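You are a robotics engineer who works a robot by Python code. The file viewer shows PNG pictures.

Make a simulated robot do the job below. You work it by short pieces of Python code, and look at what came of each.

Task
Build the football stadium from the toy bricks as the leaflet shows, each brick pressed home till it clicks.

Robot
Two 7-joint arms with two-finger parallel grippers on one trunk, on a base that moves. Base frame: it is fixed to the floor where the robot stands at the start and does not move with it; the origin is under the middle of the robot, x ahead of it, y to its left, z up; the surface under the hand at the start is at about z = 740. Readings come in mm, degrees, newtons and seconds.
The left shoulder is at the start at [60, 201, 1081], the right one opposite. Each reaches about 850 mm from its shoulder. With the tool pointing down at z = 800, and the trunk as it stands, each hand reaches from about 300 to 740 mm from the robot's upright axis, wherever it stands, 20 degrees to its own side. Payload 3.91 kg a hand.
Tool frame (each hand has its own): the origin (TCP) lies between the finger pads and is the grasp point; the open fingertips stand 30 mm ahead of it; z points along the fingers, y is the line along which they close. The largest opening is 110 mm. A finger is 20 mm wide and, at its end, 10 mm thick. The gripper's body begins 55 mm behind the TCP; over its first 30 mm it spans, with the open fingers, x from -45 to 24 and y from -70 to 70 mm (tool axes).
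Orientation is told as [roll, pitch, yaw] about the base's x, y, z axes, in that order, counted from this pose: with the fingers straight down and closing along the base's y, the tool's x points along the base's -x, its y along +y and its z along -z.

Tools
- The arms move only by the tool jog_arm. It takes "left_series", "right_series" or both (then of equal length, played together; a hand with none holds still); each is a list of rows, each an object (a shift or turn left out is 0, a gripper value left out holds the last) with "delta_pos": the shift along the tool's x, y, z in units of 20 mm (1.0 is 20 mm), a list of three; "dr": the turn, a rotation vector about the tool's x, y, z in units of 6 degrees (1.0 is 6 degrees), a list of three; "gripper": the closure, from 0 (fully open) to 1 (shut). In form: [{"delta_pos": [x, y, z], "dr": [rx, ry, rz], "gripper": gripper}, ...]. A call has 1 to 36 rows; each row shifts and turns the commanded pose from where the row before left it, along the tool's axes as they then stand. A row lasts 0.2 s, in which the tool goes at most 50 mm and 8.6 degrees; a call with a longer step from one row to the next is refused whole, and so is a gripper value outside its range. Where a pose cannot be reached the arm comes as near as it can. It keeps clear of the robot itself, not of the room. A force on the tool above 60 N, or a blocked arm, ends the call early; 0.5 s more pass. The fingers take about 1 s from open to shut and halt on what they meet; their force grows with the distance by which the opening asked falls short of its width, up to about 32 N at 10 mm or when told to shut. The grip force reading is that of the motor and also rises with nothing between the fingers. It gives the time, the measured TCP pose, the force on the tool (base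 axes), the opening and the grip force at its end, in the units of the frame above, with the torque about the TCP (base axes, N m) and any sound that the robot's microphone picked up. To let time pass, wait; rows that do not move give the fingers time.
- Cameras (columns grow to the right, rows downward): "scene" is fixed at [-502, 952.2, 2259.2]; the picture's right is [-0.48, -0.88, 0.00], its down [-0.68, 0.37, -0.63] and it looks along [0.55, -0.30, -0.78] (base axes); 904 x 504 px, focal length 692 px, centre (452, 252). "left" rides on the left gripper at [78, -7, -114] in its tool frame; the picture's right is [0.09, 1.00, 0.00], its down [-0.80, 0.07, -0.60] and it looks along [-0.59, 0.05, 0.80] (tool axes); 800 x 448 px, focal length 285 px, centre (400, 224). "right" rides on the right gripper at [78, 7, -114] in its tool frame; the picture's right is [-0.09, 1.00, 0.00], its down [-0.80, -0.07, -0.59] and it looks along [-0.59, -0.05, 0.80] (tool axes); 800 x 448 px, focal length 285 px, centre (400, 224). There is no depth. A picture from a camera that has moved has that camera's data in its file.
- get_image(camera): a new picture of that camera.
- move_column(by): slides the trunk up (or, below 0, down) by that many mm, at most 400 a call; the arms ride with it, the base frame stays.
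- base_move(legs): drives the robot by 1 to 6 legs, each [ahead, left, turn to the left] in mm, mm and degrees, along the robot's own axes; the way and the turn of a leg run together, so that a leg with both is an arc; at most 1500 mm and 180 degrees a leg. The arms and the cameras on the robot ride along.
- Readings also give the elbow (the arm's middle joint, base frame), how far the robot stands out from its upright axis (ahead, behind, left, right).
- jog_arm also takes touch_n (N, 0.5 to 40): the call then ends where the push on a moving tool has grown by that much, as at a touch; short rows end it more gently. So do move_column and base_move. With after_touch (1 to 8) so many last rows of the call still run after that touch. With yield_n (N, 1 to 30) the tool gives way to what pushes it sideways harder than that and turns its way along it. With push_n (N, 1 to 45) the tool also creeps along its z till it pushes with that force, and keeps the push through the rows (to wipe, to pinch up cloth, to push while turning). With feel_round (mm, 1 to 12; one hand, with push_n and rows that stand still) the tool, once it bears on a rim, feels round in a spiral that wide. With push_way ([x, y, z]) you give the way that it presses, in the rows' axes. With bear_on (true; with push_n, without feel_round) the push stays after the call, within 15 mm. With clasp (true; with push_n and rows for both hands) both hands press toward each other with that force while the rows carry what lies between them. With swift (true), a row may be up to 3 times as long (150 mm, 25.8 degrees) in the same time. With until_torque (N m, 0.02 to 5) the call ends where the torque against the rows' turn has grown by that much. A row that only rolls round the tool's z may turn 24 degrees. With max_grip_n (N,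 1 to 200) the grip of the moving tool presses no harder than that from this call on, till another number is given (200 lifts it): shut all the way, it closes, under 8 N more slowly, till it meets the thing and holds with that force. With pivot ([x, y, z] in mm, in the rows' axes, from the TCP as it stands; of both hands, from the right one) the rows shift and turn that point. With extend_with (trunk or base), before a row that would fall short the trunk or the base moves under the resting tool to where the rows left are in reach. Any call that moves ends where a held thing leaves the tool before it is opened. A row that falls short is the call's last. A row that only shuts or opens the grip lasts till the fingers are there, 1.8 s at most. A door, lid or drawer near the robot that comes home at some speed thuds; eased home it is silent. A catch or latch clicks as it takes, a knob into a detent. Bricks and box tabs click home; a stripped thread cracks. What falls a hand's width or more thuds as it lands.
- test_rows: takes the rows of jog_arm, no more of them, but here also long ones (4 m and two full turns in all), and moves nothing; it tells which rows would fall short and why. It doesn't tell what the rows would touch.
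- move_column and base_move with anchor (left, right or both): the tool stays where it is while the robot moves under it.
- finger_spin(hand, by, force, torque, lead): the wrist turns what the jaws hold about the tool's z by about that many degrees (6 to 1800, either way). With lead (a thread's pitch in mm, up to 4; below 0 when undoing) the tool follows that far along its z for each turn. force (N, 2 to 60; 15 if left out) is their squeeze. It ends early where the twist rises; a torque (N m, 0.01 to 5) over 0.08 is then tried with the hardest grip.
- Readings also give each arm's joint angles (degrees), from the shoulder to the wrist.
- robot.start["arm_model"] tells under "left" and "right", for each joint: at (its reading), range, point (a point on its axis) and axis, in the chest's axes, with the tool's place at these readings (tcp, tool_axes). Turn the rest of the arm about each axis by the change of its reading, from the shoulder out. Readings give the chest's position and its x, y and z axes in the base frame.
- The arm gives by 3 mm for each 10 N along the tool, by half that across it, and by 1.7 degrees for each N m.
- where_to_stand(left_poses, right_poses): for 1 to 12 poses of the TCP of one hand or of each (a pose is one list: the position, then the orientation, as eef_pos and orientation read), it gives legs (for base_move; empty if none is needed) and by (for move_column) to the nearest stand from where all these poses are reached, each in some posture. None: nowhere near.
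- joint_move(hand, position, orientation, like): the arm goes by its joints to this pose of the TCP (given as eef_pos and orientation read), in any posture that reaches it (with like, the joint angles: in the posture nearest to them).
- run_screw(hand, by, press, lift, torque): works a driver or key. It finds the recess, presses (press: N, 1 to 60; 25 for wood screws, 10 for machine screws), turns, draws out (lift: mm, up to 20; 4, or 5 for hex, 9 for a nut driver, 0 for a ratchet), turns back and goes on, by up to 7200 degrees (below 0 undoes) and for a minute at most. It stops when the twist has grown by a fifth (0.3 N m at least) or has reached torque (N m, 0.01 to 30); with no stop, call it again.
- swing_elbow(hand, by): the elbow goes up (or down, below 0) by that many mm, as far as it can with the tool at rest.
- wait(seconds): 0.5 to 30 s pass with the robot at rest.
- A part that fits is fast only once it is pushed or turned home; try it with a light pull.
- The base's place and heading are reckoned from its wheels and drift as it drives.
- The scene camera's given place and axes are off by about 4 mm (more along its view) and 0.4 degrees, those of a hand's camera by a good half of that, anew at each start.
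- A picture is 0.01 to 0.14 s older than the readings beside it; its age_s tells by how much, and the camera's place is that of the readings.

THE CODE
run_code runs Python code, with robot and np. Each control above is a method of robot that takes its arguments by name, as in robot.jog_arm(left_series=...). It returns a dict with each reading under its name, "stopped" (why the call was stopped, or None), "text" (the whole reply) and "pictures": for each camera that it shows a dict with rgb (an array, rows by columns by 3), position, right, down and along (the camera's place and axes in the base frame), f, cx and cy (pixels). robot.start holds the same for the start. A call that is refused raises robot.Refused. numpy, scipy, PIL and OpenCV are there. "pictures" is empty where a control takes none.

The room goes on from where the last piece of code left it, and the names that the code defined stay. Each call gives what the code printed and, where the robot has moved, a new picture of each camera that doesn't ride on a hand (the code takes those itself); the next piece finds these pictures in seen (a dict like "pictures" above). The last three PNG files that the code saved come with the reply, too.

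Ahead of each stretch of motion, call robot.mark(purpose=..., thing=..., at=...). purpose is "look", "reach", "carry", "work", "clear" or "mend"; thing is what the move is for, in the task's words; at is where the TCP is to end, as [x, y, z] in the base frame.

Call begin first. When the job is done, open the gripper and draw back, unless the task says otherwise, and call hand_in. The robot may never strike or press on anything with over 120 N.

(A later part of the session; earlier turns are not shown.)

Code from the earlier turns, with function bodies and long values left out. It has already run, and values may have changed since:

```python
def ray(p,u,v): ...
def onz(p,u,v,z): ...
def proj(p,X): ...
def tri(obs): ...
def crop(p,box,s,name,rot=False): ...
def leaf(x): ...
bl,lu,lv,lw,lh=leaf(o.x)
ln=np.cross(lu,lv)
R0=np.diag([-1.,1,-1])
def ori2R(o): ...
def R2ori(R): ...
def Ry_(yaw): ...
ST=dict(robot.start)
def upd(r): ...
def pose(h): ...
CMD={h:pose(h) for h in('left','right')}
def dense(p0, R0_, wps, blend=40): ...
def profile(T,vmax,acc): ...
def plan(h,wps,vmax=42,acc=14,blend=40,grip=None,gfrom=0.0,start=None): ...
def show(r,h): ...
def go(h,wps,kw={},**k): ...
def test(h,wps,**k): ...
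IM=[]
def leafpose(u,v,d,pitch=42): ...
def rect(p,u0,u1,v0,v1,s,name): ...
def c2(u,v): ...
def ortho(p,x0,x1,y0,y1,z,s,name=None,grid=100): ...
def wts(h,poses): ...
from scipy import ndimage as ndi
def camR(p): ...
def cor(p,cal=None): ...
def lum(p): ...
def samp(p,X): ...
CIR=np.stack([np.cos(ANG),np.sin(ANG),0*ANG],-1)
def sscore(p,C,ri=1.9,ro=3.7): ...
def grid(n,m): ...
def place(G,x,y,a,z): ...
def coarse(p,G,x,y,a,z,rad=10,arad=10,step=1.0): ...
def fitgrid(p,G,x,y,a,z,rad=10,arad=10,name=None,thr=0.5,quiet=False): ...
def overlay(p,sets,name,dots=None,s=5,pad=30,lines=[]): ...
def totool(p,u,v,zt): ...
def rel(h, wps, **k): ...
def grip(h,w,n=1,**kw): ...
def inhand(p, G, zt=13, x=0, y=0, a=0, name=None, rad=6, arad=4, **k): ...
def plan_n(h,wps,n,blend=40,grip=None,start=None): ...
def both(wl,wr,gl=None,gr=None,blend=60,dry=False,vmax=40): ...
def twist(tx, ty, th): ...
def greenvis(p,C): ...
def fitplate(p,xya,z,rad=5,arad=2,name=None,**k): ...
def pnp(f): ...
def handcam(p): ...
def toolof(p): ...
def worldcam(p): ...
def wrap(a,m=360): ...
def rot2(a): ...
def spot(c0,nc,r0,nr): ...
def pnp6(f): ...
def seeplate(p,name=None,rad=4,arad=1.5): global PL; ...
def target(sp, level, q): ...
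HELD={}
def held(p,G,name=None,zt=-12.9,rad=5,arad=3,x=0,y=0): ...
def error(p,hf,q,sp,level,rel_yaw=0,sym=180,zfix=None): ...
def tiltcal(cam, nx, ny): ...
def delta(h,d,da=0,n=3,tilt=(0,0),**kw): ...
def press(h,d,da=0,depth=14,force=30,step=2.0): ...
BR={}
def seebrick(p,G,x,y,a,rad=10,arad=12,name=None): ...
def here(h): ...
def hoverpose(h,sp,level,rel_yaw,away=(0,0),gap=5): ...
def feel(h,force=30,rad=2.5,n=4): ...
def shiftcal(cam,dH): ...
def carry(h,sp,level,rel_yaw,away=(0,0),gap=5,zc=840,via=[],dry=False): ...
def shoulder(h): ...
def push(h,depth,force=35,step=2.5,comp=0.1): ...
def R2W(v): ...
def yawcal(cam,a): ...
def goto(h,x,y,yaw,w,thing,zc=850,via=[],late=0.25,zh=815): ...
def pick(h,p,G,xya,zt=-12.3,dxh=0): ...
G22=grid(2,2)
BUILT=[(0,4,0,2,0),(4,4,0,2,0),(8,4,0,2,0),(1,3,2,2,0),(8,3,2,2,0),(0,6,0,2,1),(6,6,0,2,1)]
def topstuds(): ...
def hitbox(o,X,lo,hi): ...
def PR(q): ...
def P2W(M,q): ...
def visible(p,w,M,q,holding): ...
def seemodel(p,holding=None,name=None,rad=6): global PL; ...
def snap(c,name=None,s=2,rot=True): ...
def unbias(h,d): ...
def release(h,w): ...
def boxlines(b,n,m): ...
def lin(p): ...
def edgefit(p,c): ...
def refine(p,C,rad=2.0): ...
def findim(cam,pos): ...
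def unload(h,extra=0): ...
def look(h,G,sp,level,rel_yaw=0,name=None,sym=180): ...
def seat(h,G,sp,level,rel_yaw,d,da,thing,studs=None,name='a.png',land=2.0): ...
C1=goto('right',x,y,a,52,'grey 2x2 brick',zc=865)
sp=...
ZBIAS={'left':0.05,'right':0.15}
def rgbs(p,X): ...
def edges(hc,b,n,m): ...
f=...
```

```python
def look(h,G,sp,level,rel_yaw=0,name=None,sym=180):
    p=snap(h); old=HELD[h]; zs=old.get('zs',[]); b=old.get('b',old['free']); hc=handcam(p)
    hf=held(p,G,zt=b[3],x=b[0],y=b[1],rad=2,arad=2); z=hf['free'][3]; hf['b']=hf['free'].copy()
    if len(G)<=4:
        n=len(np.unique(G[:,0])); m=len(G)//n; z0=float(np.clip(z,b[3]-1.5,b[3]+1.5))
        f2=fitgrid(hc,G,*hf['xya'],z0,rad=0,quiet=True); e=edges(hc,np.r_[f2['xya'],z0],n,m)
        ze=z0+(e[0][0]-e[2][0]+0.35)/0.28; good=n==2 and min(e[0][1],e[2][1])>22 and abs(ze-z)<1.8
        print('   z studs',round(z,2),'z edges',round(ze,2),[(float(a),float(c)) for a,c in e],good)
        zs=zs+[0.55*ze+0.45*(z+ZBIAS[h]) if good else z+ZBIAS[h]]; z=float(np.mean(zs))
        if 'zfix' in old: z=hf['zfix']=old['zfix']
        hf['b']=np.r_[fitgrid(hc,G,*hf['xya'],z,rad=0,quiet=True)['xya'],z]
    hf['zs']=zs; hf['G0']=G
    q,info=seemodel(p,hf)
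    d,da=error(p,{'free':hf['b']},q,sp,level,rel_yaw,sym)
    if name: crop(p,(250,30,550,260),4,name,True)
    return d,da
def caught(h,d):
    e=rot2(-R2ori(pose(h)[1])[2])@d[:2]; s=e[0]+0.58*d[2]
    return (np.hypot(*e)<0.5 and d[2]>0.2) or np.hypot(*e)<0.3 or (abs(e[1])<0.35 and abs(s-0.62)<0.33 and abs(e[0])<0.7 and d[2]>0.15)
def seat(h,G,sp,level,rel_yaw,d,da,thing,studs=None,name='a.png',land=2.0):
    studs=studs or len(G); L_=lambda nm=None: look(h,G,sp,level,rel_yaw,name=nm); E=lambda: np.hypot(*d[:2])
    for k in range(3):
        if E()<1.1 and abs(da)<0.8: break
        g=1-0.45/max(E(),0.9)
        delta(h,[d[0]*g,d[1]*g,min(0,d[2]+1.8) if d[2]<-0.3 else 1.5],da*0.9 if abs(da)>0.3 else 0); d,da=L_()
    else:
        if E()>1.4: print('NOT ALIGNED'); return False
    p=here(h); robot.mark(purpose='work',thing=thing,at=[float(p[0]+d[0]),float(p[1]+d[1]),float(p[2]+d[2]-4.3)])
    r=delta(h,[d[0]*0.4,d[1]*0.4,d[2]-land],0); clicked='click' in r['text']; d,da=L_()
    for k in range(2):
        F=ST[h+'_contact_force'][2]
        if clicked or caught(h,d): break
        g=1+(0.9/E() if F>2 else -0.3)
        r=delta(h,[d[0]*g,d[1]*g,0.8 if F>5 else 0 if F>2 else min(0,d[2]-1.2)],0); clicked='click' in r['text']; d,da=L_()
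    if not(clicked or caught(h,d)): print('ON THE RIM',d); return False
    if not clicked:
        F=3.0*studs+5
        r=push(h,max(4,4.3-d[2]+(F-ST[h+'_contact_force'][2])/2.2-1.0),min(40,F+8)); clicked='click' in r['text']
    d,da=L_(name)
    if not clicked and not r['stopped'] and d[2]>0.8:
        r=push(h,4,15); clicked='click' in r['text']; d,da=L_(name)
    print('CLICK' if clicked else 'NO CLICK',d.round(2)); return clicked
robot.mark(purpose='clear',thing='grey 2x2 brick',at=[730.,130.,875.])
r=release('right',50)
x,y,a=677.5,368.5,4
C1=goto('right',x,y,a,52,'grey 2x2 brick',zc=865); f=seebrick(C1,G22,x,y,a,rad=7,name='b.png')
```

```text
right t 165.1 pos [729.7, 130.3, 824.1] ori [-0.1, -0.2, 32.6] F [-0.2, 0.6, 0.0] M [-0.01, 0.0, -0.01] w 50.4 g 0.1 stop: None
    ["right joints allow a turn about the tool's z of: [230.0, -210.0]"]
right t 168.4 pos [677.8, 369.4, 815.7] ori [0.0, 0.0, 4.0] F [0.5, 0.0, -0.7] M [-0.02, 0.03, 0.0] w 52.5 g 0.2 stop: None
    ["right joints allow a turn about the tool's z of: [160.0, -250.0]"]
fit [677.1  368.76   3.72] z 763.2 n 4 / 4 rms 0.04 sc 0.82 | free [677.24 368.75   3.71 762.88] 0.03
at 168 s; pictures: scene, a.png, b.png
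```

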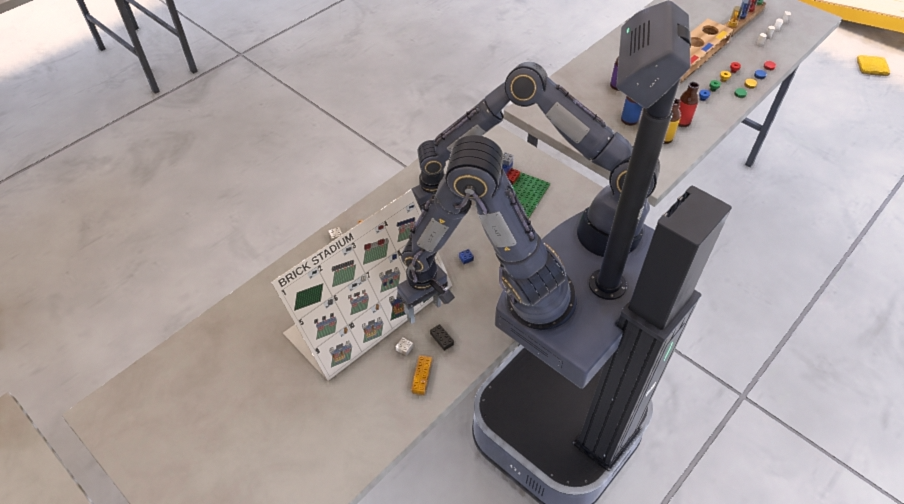

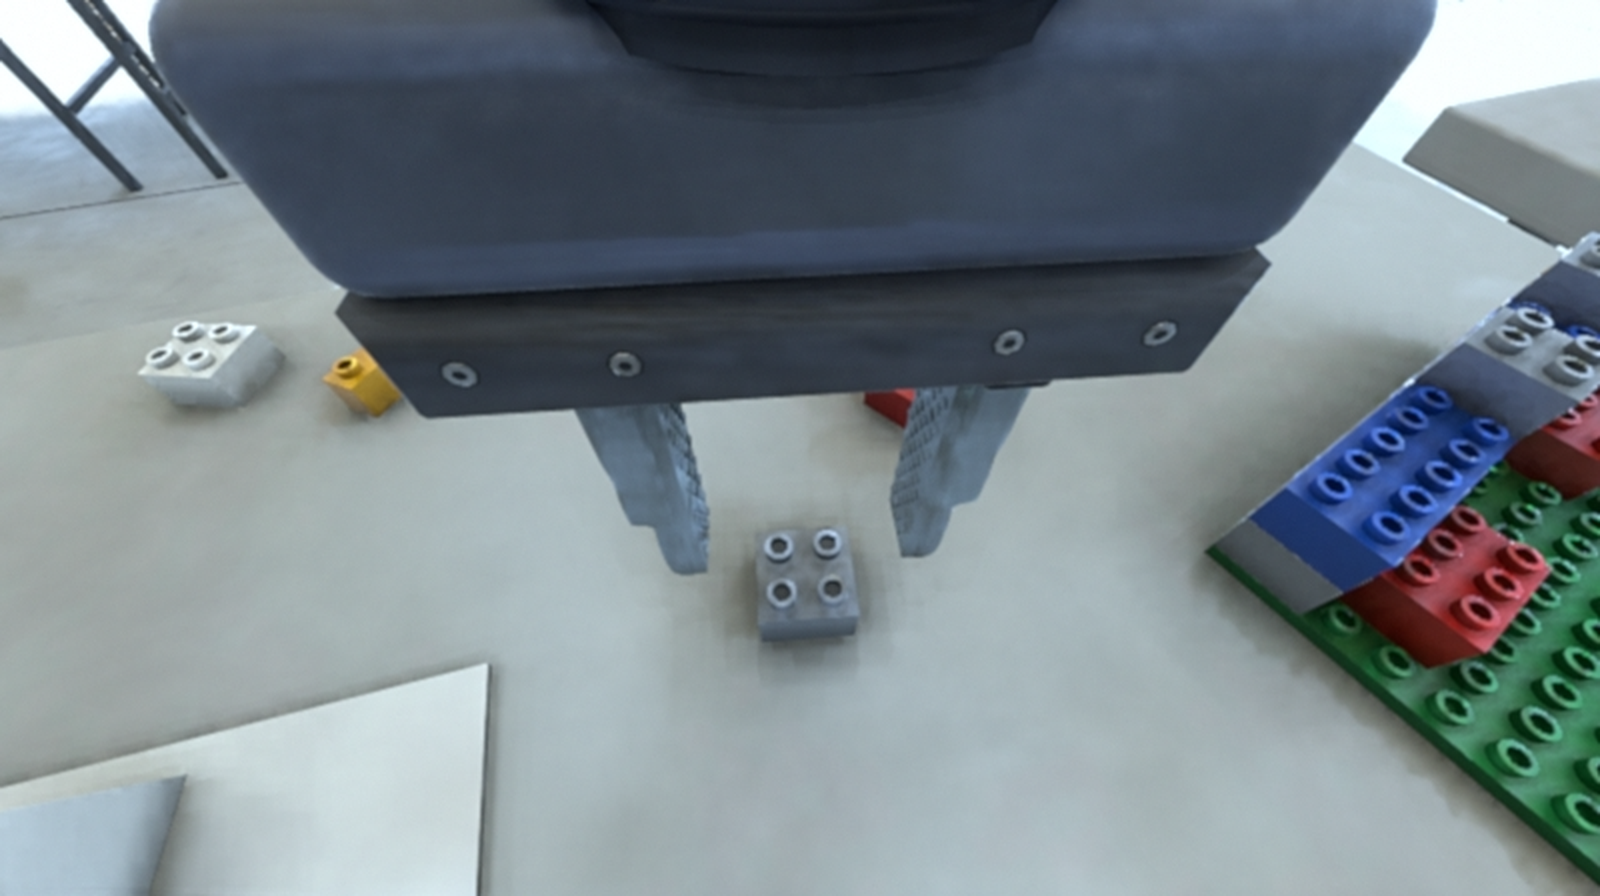

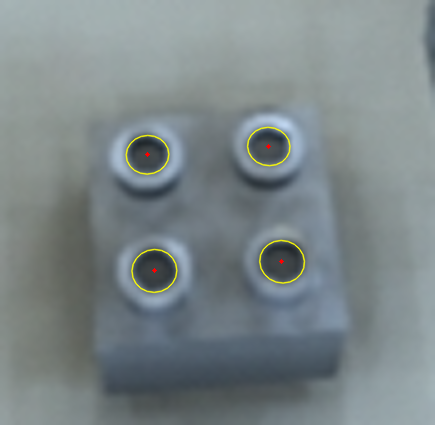

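```python
BR['W2']=seebrick(C1,G22,782,629,-4,rad=8)['xya']
hf=pick('right',C1,G22,f['xya'],zt=-12.8)
if 28<ST['right_width']<33:
    sp=spot(0,2,0,2)
    robot.mark(purpose='carry',thing='grey 2x2 brick',at=[686.,197.,821.])
    r=carry('right',sp,2,90,gap=5,zc=865)
    d,da=look('right',G22,sp,2,90,name='b.png')
    if np.hypot(*d[:2])<6: ok=seat('right',G22,sp,2,90,d,da,'grey 2x2 brick')
```

```text
fit [783.12 630.04  -3.5 ] z 763.2 n 4 / 4 rms 0.09 sc 0.62 | free [782.26 628.82  -3.5  764.  ] 0.08
fit [677.1  368.76   3.72] z 763.2 n 4 / 4 rms 0.04 sc 0.83 | free [677.24 368.75   3.71 762.88] 0.03
right t 170.8 pos [678.4, 367.9, 777.3] ori [0.0, 0.0, 3.5] F [0.3, 0.1, -0.1] M [0.01, -0.01, 0.02] w 30.2 g 31.7 stop: None
    ["right joints allow a turn about the tool's z of: [160.0, -250.0]"]
held [-0.76 -0.01  0.46] n 4 rms 0.06 | free [ -0.56  -0.03   0.46 -13.14] | tilt [ 0.51 -0.18]
right t 173.6 pos [688.6, 198.1, 831.2] ori [0.1, 0.2, 32.3] F [0.5, 0.0, 0.6] M [0.03, 0.01, -0.02] w 30.2 g 32.1 stop: None
    ["right joints allow a turn about the tool's z of: [220.0, -220.0]"]
held [-0.47 -0.03  0.28] n 4 rms 0.05 | free [ -0.68  -0.01   0.28 -12.79] | tilt [-0.25 -0.2 ]
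   z studs -12.79 z edges -12.43 [(-0.05, 55.0), (0.6, 27.0), (0.2, 107.0)] True
model [676.99  96.59 -57.27 750.79   0.03  -0.02] n 62 / 62 rms 0.14
to go [-0.24  0.52 -5.21] turn 0.2 | tool [688.6 198.4 830.7] [ 0.12  0.19 32.25] plate normal in hand [-0.22  0.11]
right t 174.5 pos [689.5, 198.6, 823.2] ori [0.1, 0.1, 32.3] F [-0.1, 1.0, 2.5] M [0.04, 0.01, 0.0] w 30.2 g 31.8 stop: None
    ["right joints allow a turn about the tool's z of: [220.0, -220.0]"]
held [-0.87  0.01  0.29] n 4 rms 0.06 | free [ -0.58  -0.01   0.28 -13.02] | tilt [0.31 0.07]
   z studs -13.02 z edges -12.66 [(0.0, 46.0), (0.75, 19.0), (0.25, 95.0)] True
model [678.18  97.   -57.31 749.43  -0.03  -0.01] n 62 / 62 rms 0.14
to go [0.06 0.14 1.  ] turn 0.13 | tool [689.6 199.2 823.1] [ 0.15  0.15 32.28] plate normal in hand [-0.13  0.18]
right t 175.5 pos [687.8, 198.6, 820.6] ori [-0.1, 0.1, 32.2] F [2.2, -1.9, 20.8] M [-0.09, 0.13, 0.02] w 30.2 g 32.2 stop: None
    ["right joints allow a turn about the tool's z of: [220.0, -220.0]", 'heard: click']
held [-0.77 -0.    0.36] n 4 rms 0.04 | free [ -0.63  -0.02   0.36 -12.88] | tilt [ 0.2  -0.08]
   z studs -12.88 z edges -12.7 [(-0.05, 43.0), (0.6, 37.0), (0.25, 73.0)] True
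model [676.45  97.27 -57.36 750.47  -0.02  -0.07] n 62 / 62 rms 0.14
to go [-0.    0.11  4.29] turn 0.08 | tool [687.8 199.5 820.9] [-0.09  0.08 32.21] plate normal in hand [-0.12 -0.04]
CLICK [-0.    0.11  4.29]
at 176 s; pictures: scene, b.png, a.png
```

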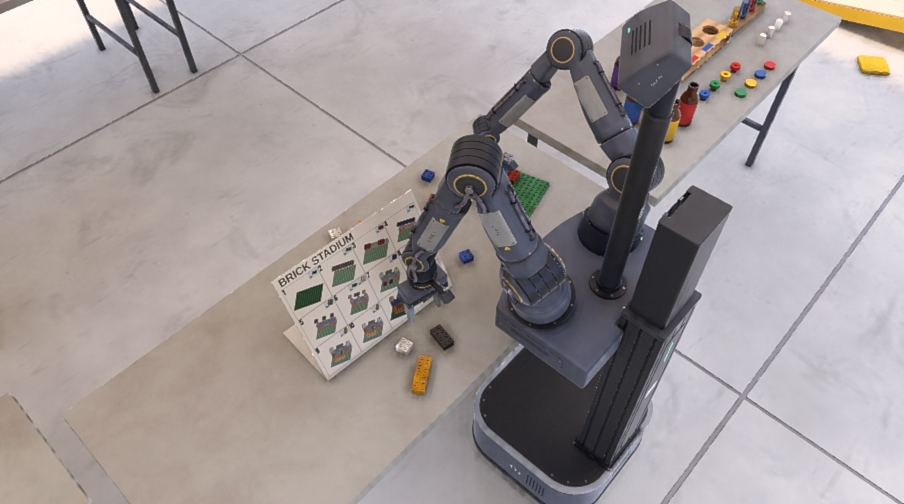

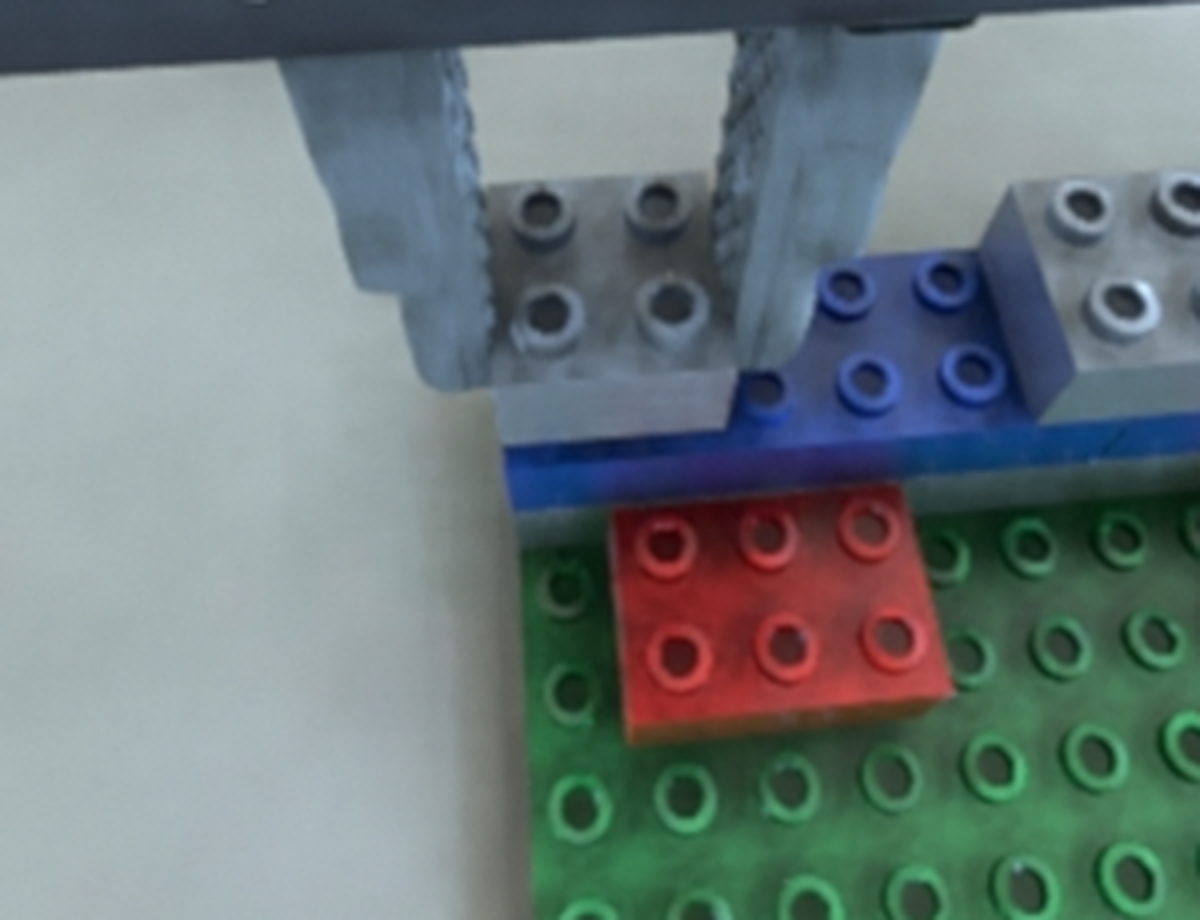

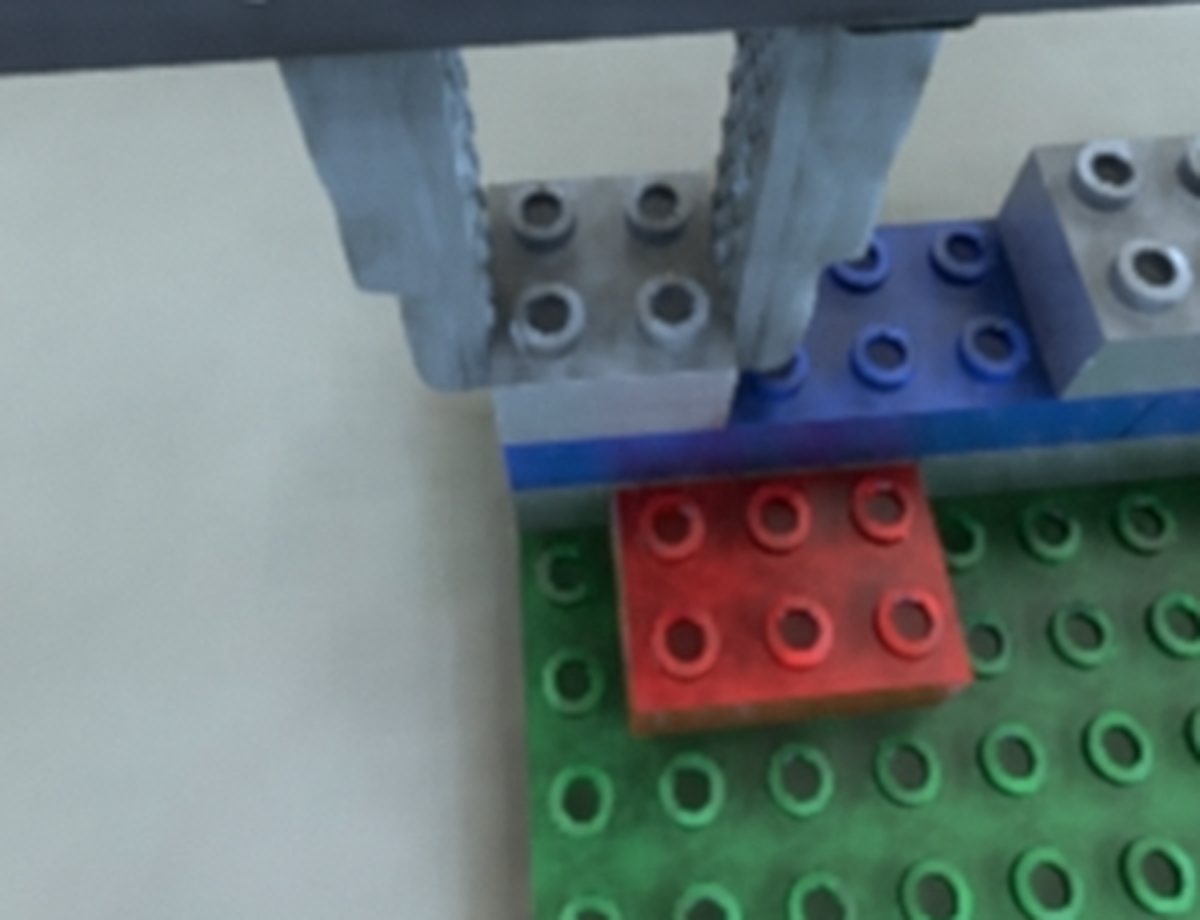

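```python
BUILT.append((0,2,0,2,2))
robot.mark(purpose='clear',thing='grey 2x2 brick',at=[float(t) for t in R2W([280,-420,950])])
r=release('right',50); p0=here('right')
D1=snap('left','a.png')
BR['K']=seebrick(D1,grid(4,2),334,526,7.3,rad=6)['xya']; BR['W1']=seebrick(D1,G22,353,622,30,rad=9,arad=45,name='b.png')['xya']
x,y,a=BR['K']
wl=[([x,y,850],Ry_(a)),([x,y,815],Ry_(a))]
wr=[(p0+[0,0,60],Ry_(32)),(R2W([280,-420,950]),Ry_(10))]
both(wl+[([x,y,775],Ry_(a))],wr,52,None,dry=True,blend=40)
```

```text
right t 176.5 pos [688.2, 198.5, 821.7] ori [-0.1, 0.2, 32.2] F [0.2, -0.6, 0.0] M [-0.02, -0.02, 0.0] w 50.2 g 0.0 stop: None
    ["right joints allow a turn about the tool's z of: [220.0, -220.0]"]
fit [334.6  527.44   7.12] z 764.8 n 8 / 8 rms 0.13 sc 0.34 | free [334.56 527.46   7.11 765.02] 0.13
fit [355.96 623.18  29.78] z 764.8 n 4 / 4 rms 0.07 sc 0.69 | free [356.08 623.3   29.78 764.4 ] 0.07
13 every row is in reach
at 177 s; pictures: scene, a.png, b.png
```

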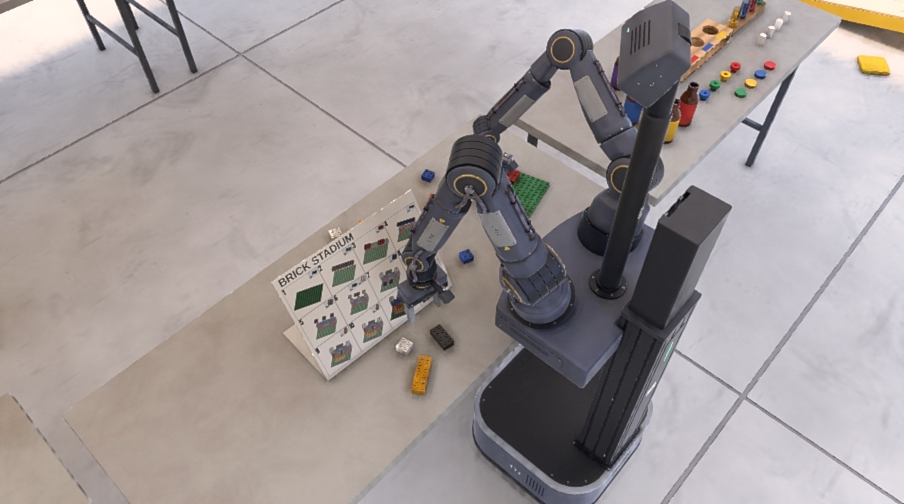

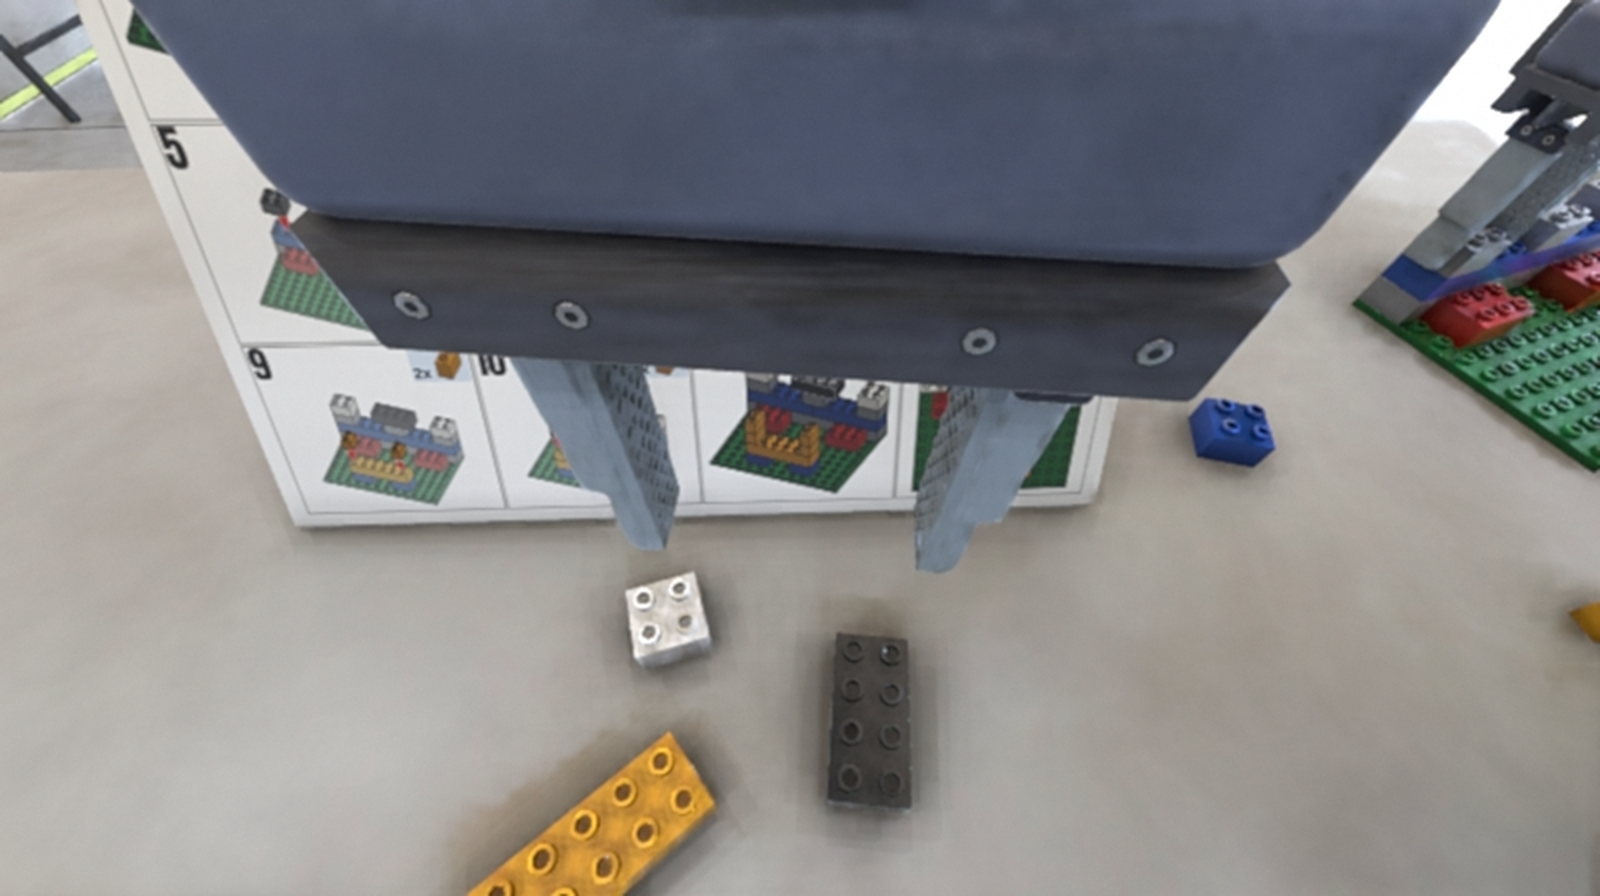

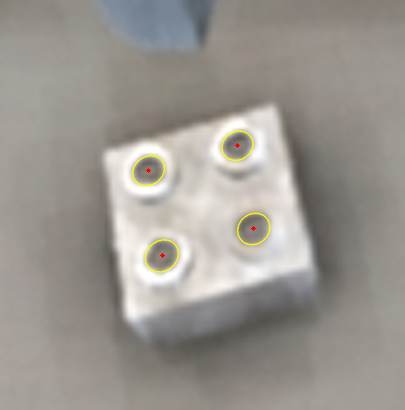

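```python
def boxpts(lo,hi,n=3): return np.stack(np.meshgrid(*[np.linspace(a,b,n) for a,b in zip(lo,hi)]),-1).reshape(-1,3)
GPTS=np.vstack([boxpts([-12,-55,-30],[12,55,55]),boxpts([-28,-75,55],[48,75,130],4),boxpts([-110,-30,88],[-50,30,145]),boxpts([-50,-18,-38],[50,18,-15])]+[CIR*52+[0,0,z] for z in(150,205,255)])
LB=bl-lv*14+ln*-2
def leafdist(X):
    d=X-LB; u=d@lu; v=d@lv; n=d@ln
    return np.sqrt(np.maximum(0,np.maximum(-u-5,u-422))**2+np.maximum(0,np.maximum(-v,v-312))**2+n**2).min()
def clear(h,wps,blend=30):
    f,s=dense(*pose(h),wps,blend); D=[(leafdist(q+GPTS@(Q@R0).T),q) for q,Q in (f(t) for t in np.linspace(0,s[-1],60))]
    m=min(D,key=lambda t:t[0]); print('leaflet clearance',m[0].round(0),'at',m[1].round(0)); return m[0]
robot.mark(purpose='reach',thing='black 2x4 brick',at=[float(x),float(y),777.])
clear('left',wl)
r=both(wl,wr,52,None,blend=40)
C1=snap('left','a.png'); f=seebrick(C1,grid(4,2),x,y,a,rad=5,name='b.png')
clear('left',[([x,y,850],Ry_(7)),([445,385,880],Ry_(-25)),([729,130,885],Ry_(-57))])
```

```text
leaflet clearance 54.0 at [335. 527. 815.]
left t 180.3 pos [336.0, 526.6, 815.0] ori [-0.3, 0.0, 7.4] F [0.3, 0.2, -0.2] M [0.0, -0.01, -0.02] w 52.4 g 0.0 stop: None
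    ["left joints allow a turn about the tool's z of: [220.0, -300.0]", "right joints allow a turn about the tool's z of: [190.0, -160.0]"]
right t 180.3 pos [609.3, -141.4, 950.1] ori [0.5, -0.1, 10.1] F [0.0, 0.3, 0.6] M [0.04, 0.04, -0.02] w 50.2 g 0.0 stop: None
    ["left joints allow a turn about the tool's z of: [220.0, -300.0]", "right joints allow a turn about the tool's z of: [190.0, -160.0]"]
fit [335.57 527.16   7.24] z 764.8 n 8 / 8 rms 0.1 sc 0.56 | free [335.59 527.16   7.24 764.76] 0.1
leaflet clearance 24.0 at [464. 368. 880.]
at 180 s; pictures: scene, a.png, b.png
```

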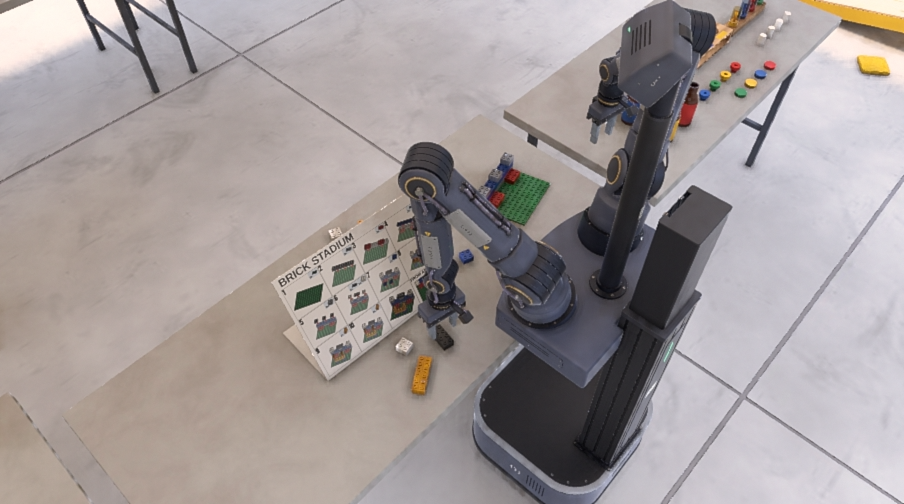

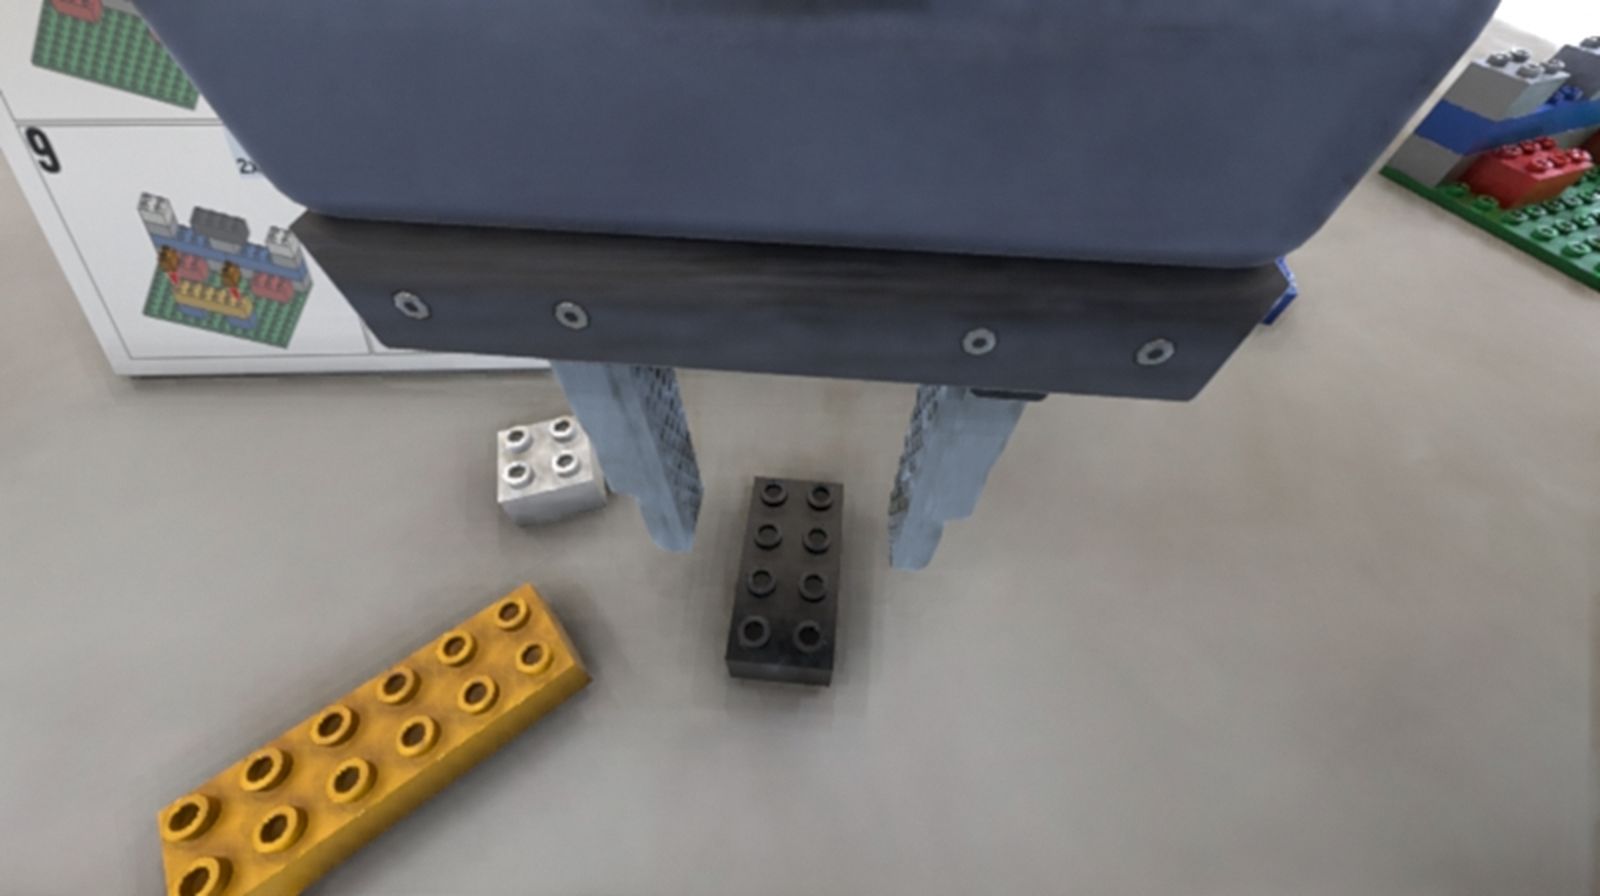

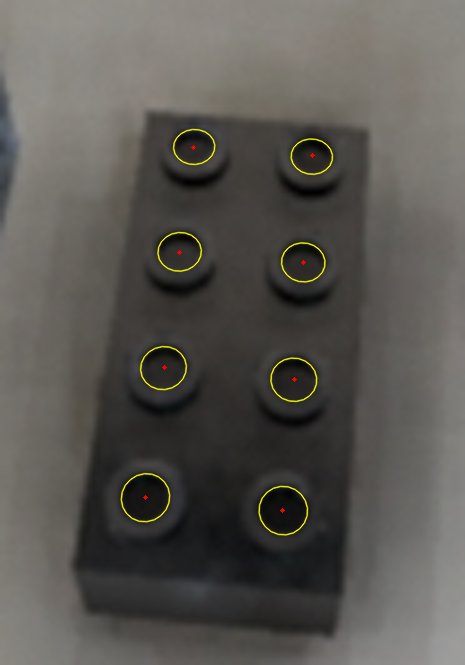

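```python
BR['Y']=seebrick(C1,grid(6,2),263,620,-38.5,rad=6)['xya']
hf=pick('left',C1,grid(4,2),f['xya'],zt=-12.8)
sp=spot(4,4,0,2); goal,yaw=hoverpose('left',sp,3,0); p0,Rm=pose('left')
via=[([420,420,915],Ry_(5)),([500,270,915],Ry_(-20))]
wps=[([p0[0],p0[1],p0[2]+70],Rm)]+via+[([goal[0],goal[1],890],Ry_(yaw)),(goal,Ry_(yaw))]
clear('left',wps,60); CMD['left']=pose('left'); test('left',wps,blend=60)
```

```text
fit [263.99 622.51 -38.29] z 764.8 n 12 / 12 rms 0.35 sc 0.85 | free [263.99 621.71 -38.45 765.95] 0.08
fit [335.57 527.16   7.24] z 764.8 n 8 / 8 rms 0.1 sc 0.55 | free [335.59 527.16   7.24 764.76] 0.1
left t 183.1 pos [334.6, 528.8, 778.6] ori [0.6, 0.1, 6.9] F [0.2, -0.8, -1.1] M [-0.02, 0.0, -0.01] w 30.2 g 32.4 stop: None
    ["left joints allow a turn about the tool's z of: [230.0, -40.0]"]
held [-0.93  0.05  0.17] n 6 rms 0.12 | free [ -0.88   0.06   0.17 -12.9 ] | tilt [1.01 0.27]
leaflet clearance 42.0 at [335. 529. 779.]
20 every row is in reach
at 183 s; pictures: scene
```

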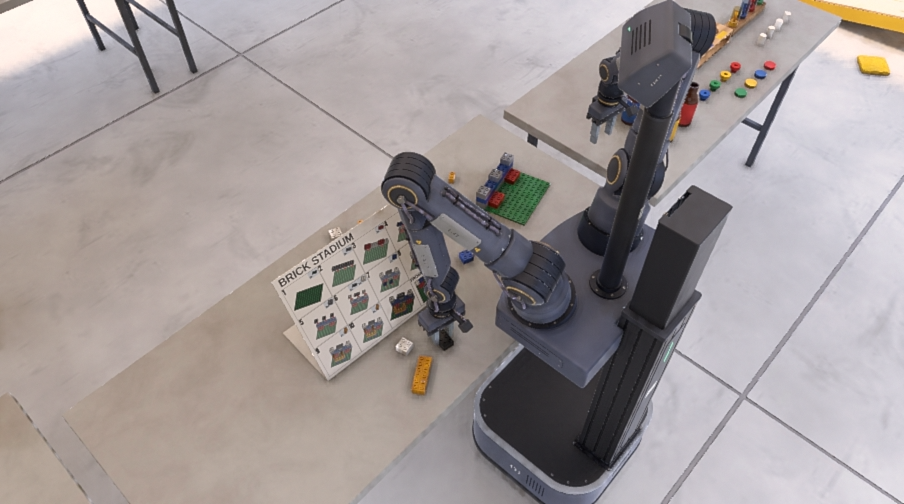

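```python
print(ST['left_elbow'])
robot.mark(purpose='carry',thing='black 2x4 brick',at=[float(goal[0]),float(goal[1]),842.])
r=rel('left',wps,blend=60,vmax=38,acc=10); print(ST['left_elbow'])
d,da=look('left',grid(4,2),sp,3,0,name='a.png'); q,_=seemodel(IM[-1],HELD['left'],'b.png')
b=HELD['left']['b']; overlay(handcam(IM[-1]),[place(grid(4,2),*b)],'c.png',HELD['left']['uv'],s=7,lines=boxlines(b,4,2))
```

```text
[386.4, 567.9, 1288.3]
left t 188.7 pos [730.7, 132.2, 853.5] ori [0.0, -0.1, -57.6] F [-0.4, 0.5, -0.2] M [-0.01, -0.01, 0.0] w 30.2 g 32.7 stop: None
    ["left joints allow a turn about the tool's z of: [160.0, -230.0]"]
[480.2, 247.5, 1212.8]
held [-0.95  0.07  0.15] n 8 rms 0.13 | free [ -0.7    0.09   0.15 -13.33] | tilt [-0.16 -0.15]
model [676.74  97.65 -57.33 751.15   0.02  -0.08] n 66 / 67 rms 0.1
to go [-0.74  0.62 -6.91] turn 0.11 | tool [731.5 131.  852.8] [  0.    -0.1  -57.59] plate normal in hand [ 0.07 -0.07]
model [676.74  97.65 -57.33 751.15   0.02  -0.08] n 66 / 67 rms 0.1
at 189 s; pictures: scene, a.png, b.png, c.png
```

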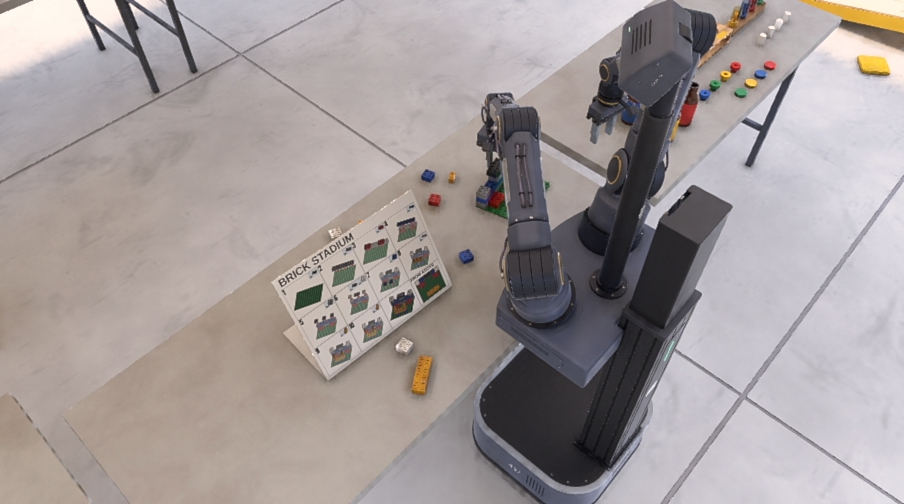

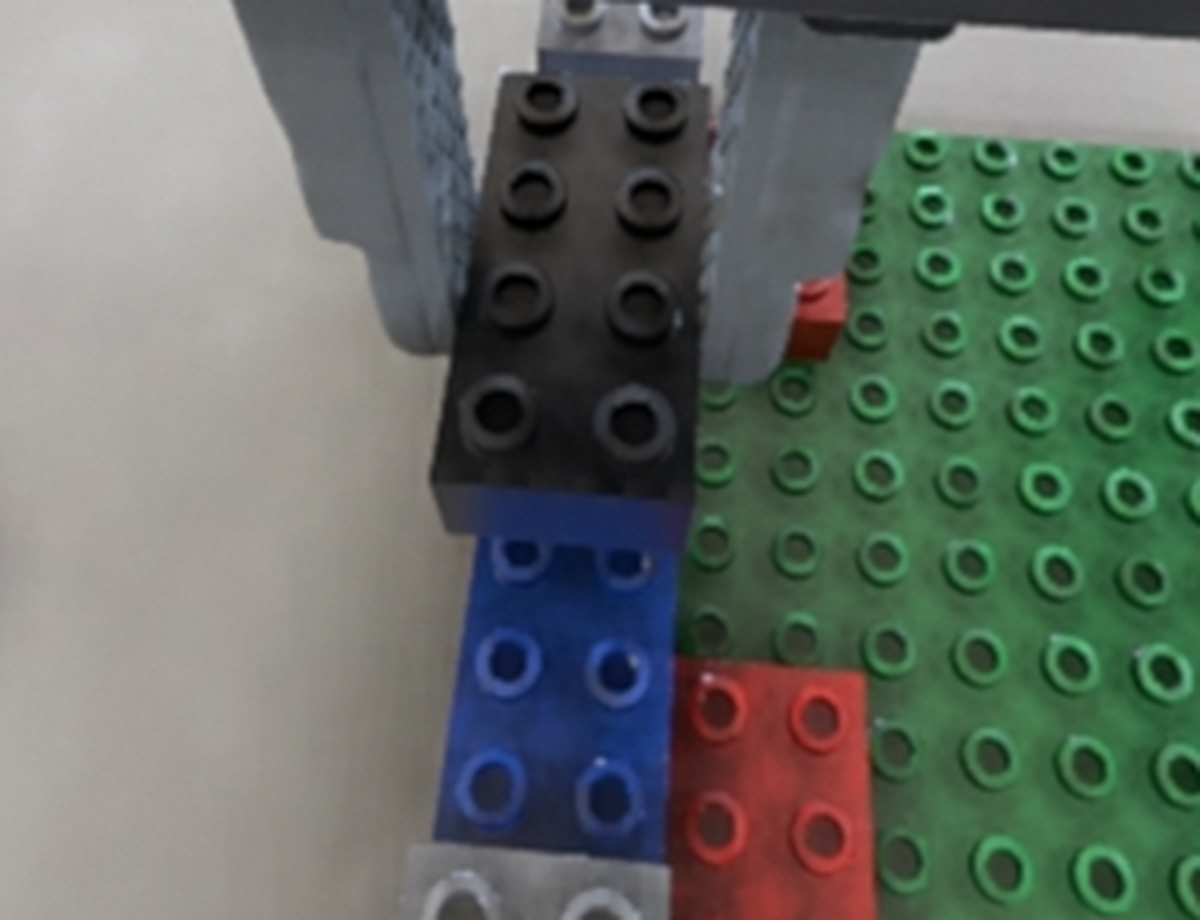

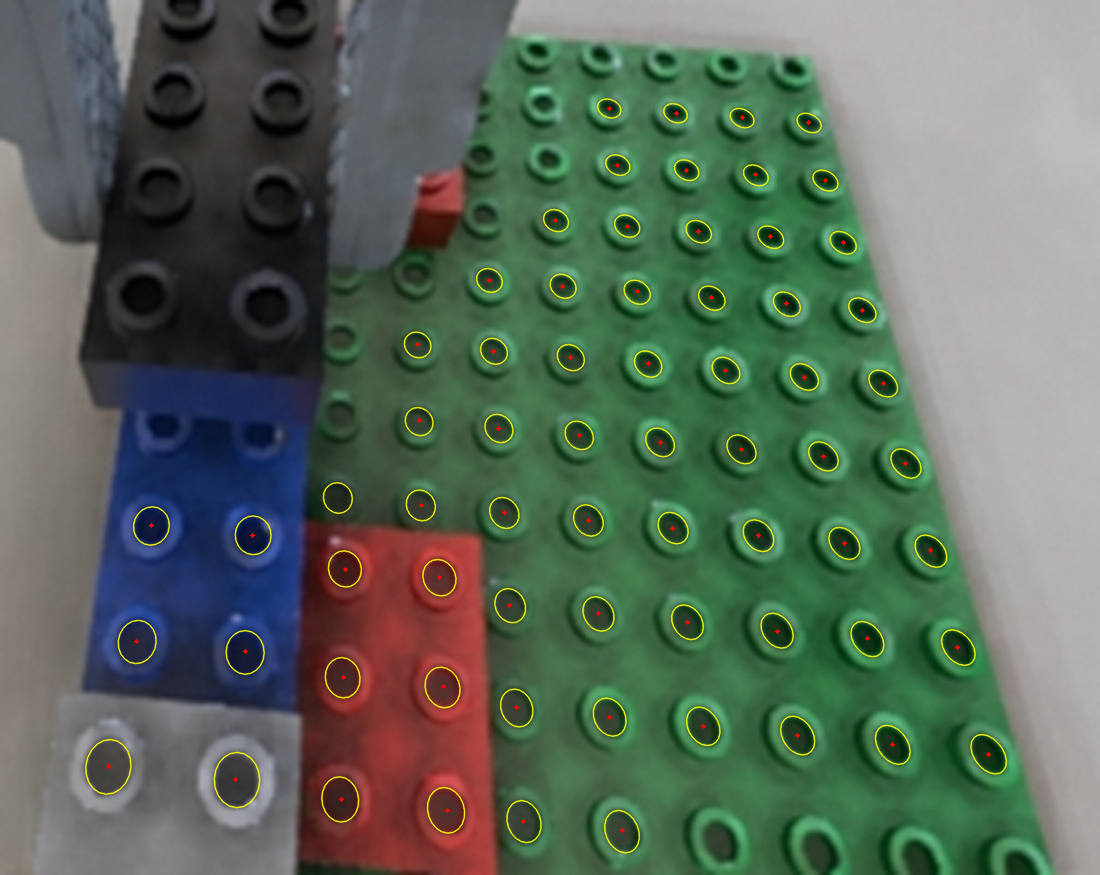

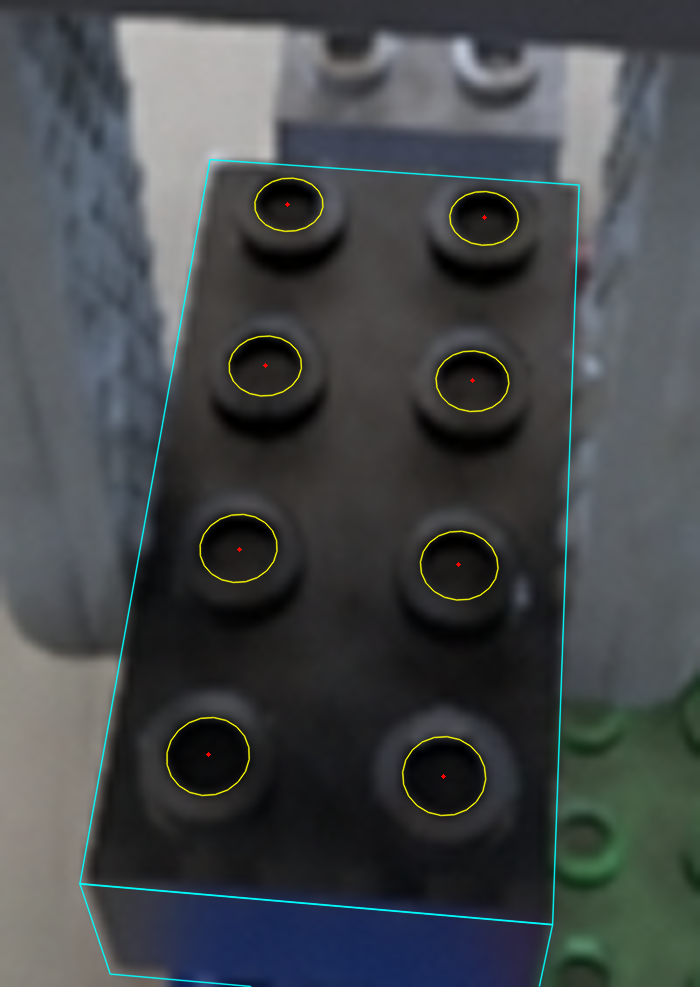

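```python
ok=seat('left',grid(4,2),sp,3,0,d,da,'black 2x4 brick',studs=4)
```

```text
left t 189.6 pos [732.2, 131.8, 847.0] ori [0.1, -0.1, -57.6] F [0.4, 0.7, 3.4] M [0.03, -0.03, 0.02] w 30.2 g 31.7 stop: None
    ["left joints allow a turn about the tool's z of: [160.0, -230.0]"]
held [-0.7   0.09  0.14] n 8 rms 0.11 | free [ -0.68   0.1    0.14 -13.36] | tilt [-0.23 -0.14]
model [676.29  97.61 -57.3  752.07   0.02  -0.05] n 64 / 66 rms 0.11
to go [-1.4   0.46  0.62] turn 0.11 | tool [731.7 131.1 846.2] [  0.08  -0.13 -57.56] plate normal in hand [0.13 0.02]
left t 190.4 pos [728.9, 130.8, 845.7] ori [0.1, -0.1, -57.6] F [1.2, -0.4, 1.7] M [0.01, -0.04, 0.02] w 30.2 g 32.2 stop: None
    ["left joints allow a turn about the tool's z of: [160.0, -230.0]"]
held [-0.69  0.1   0.12] n 8 rms 0.11 | free [ -0.74   0.09   0.13 -13.27] | tilt [-0.21 -0.2 ]
model [675.26  96.78 -57.38 752.07   0.06  -0.07] n 66 / 67 rms 0.12
to go [-0.06  0.02  1.24] turn 0.04 | tool [729.4 130.6 845.5] [  0.06  -0.12 -57.55] plate normal in hand [ 0.13 -0.03]
left t 191.5 pos [728.8, 133.1, 842.0] ori [0.1, -0.2, -57.6] F [-1.1, -1.0, 13.6] M [0.07, 0.04, 0.04] w 30.2 g 32.2 stop: None
    ["left joints allow a turn about the tool's z of: [160.0, -230.0]", 'heard: click']
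held [-0.72  0.09  0.14] n 8 rms 0.1 | free [ -0.74   0.08   0.14 -13.23] | tilt [-0.33 -0.12]
model [674.1   97.55 -57.35 751.52   0.02  -0.02] n 65 / 66 rms 0.09
to go [-0.11 -0.04  4.65] turn 0.06 | tool [728.3 131.5 841.4] [  0.08  -0.2  -57.55] plate normal in hand [0.2  0.05]
CLICK [-0.11 -0.04  4.65]
at 192 s; pictures: scene, a.png
```

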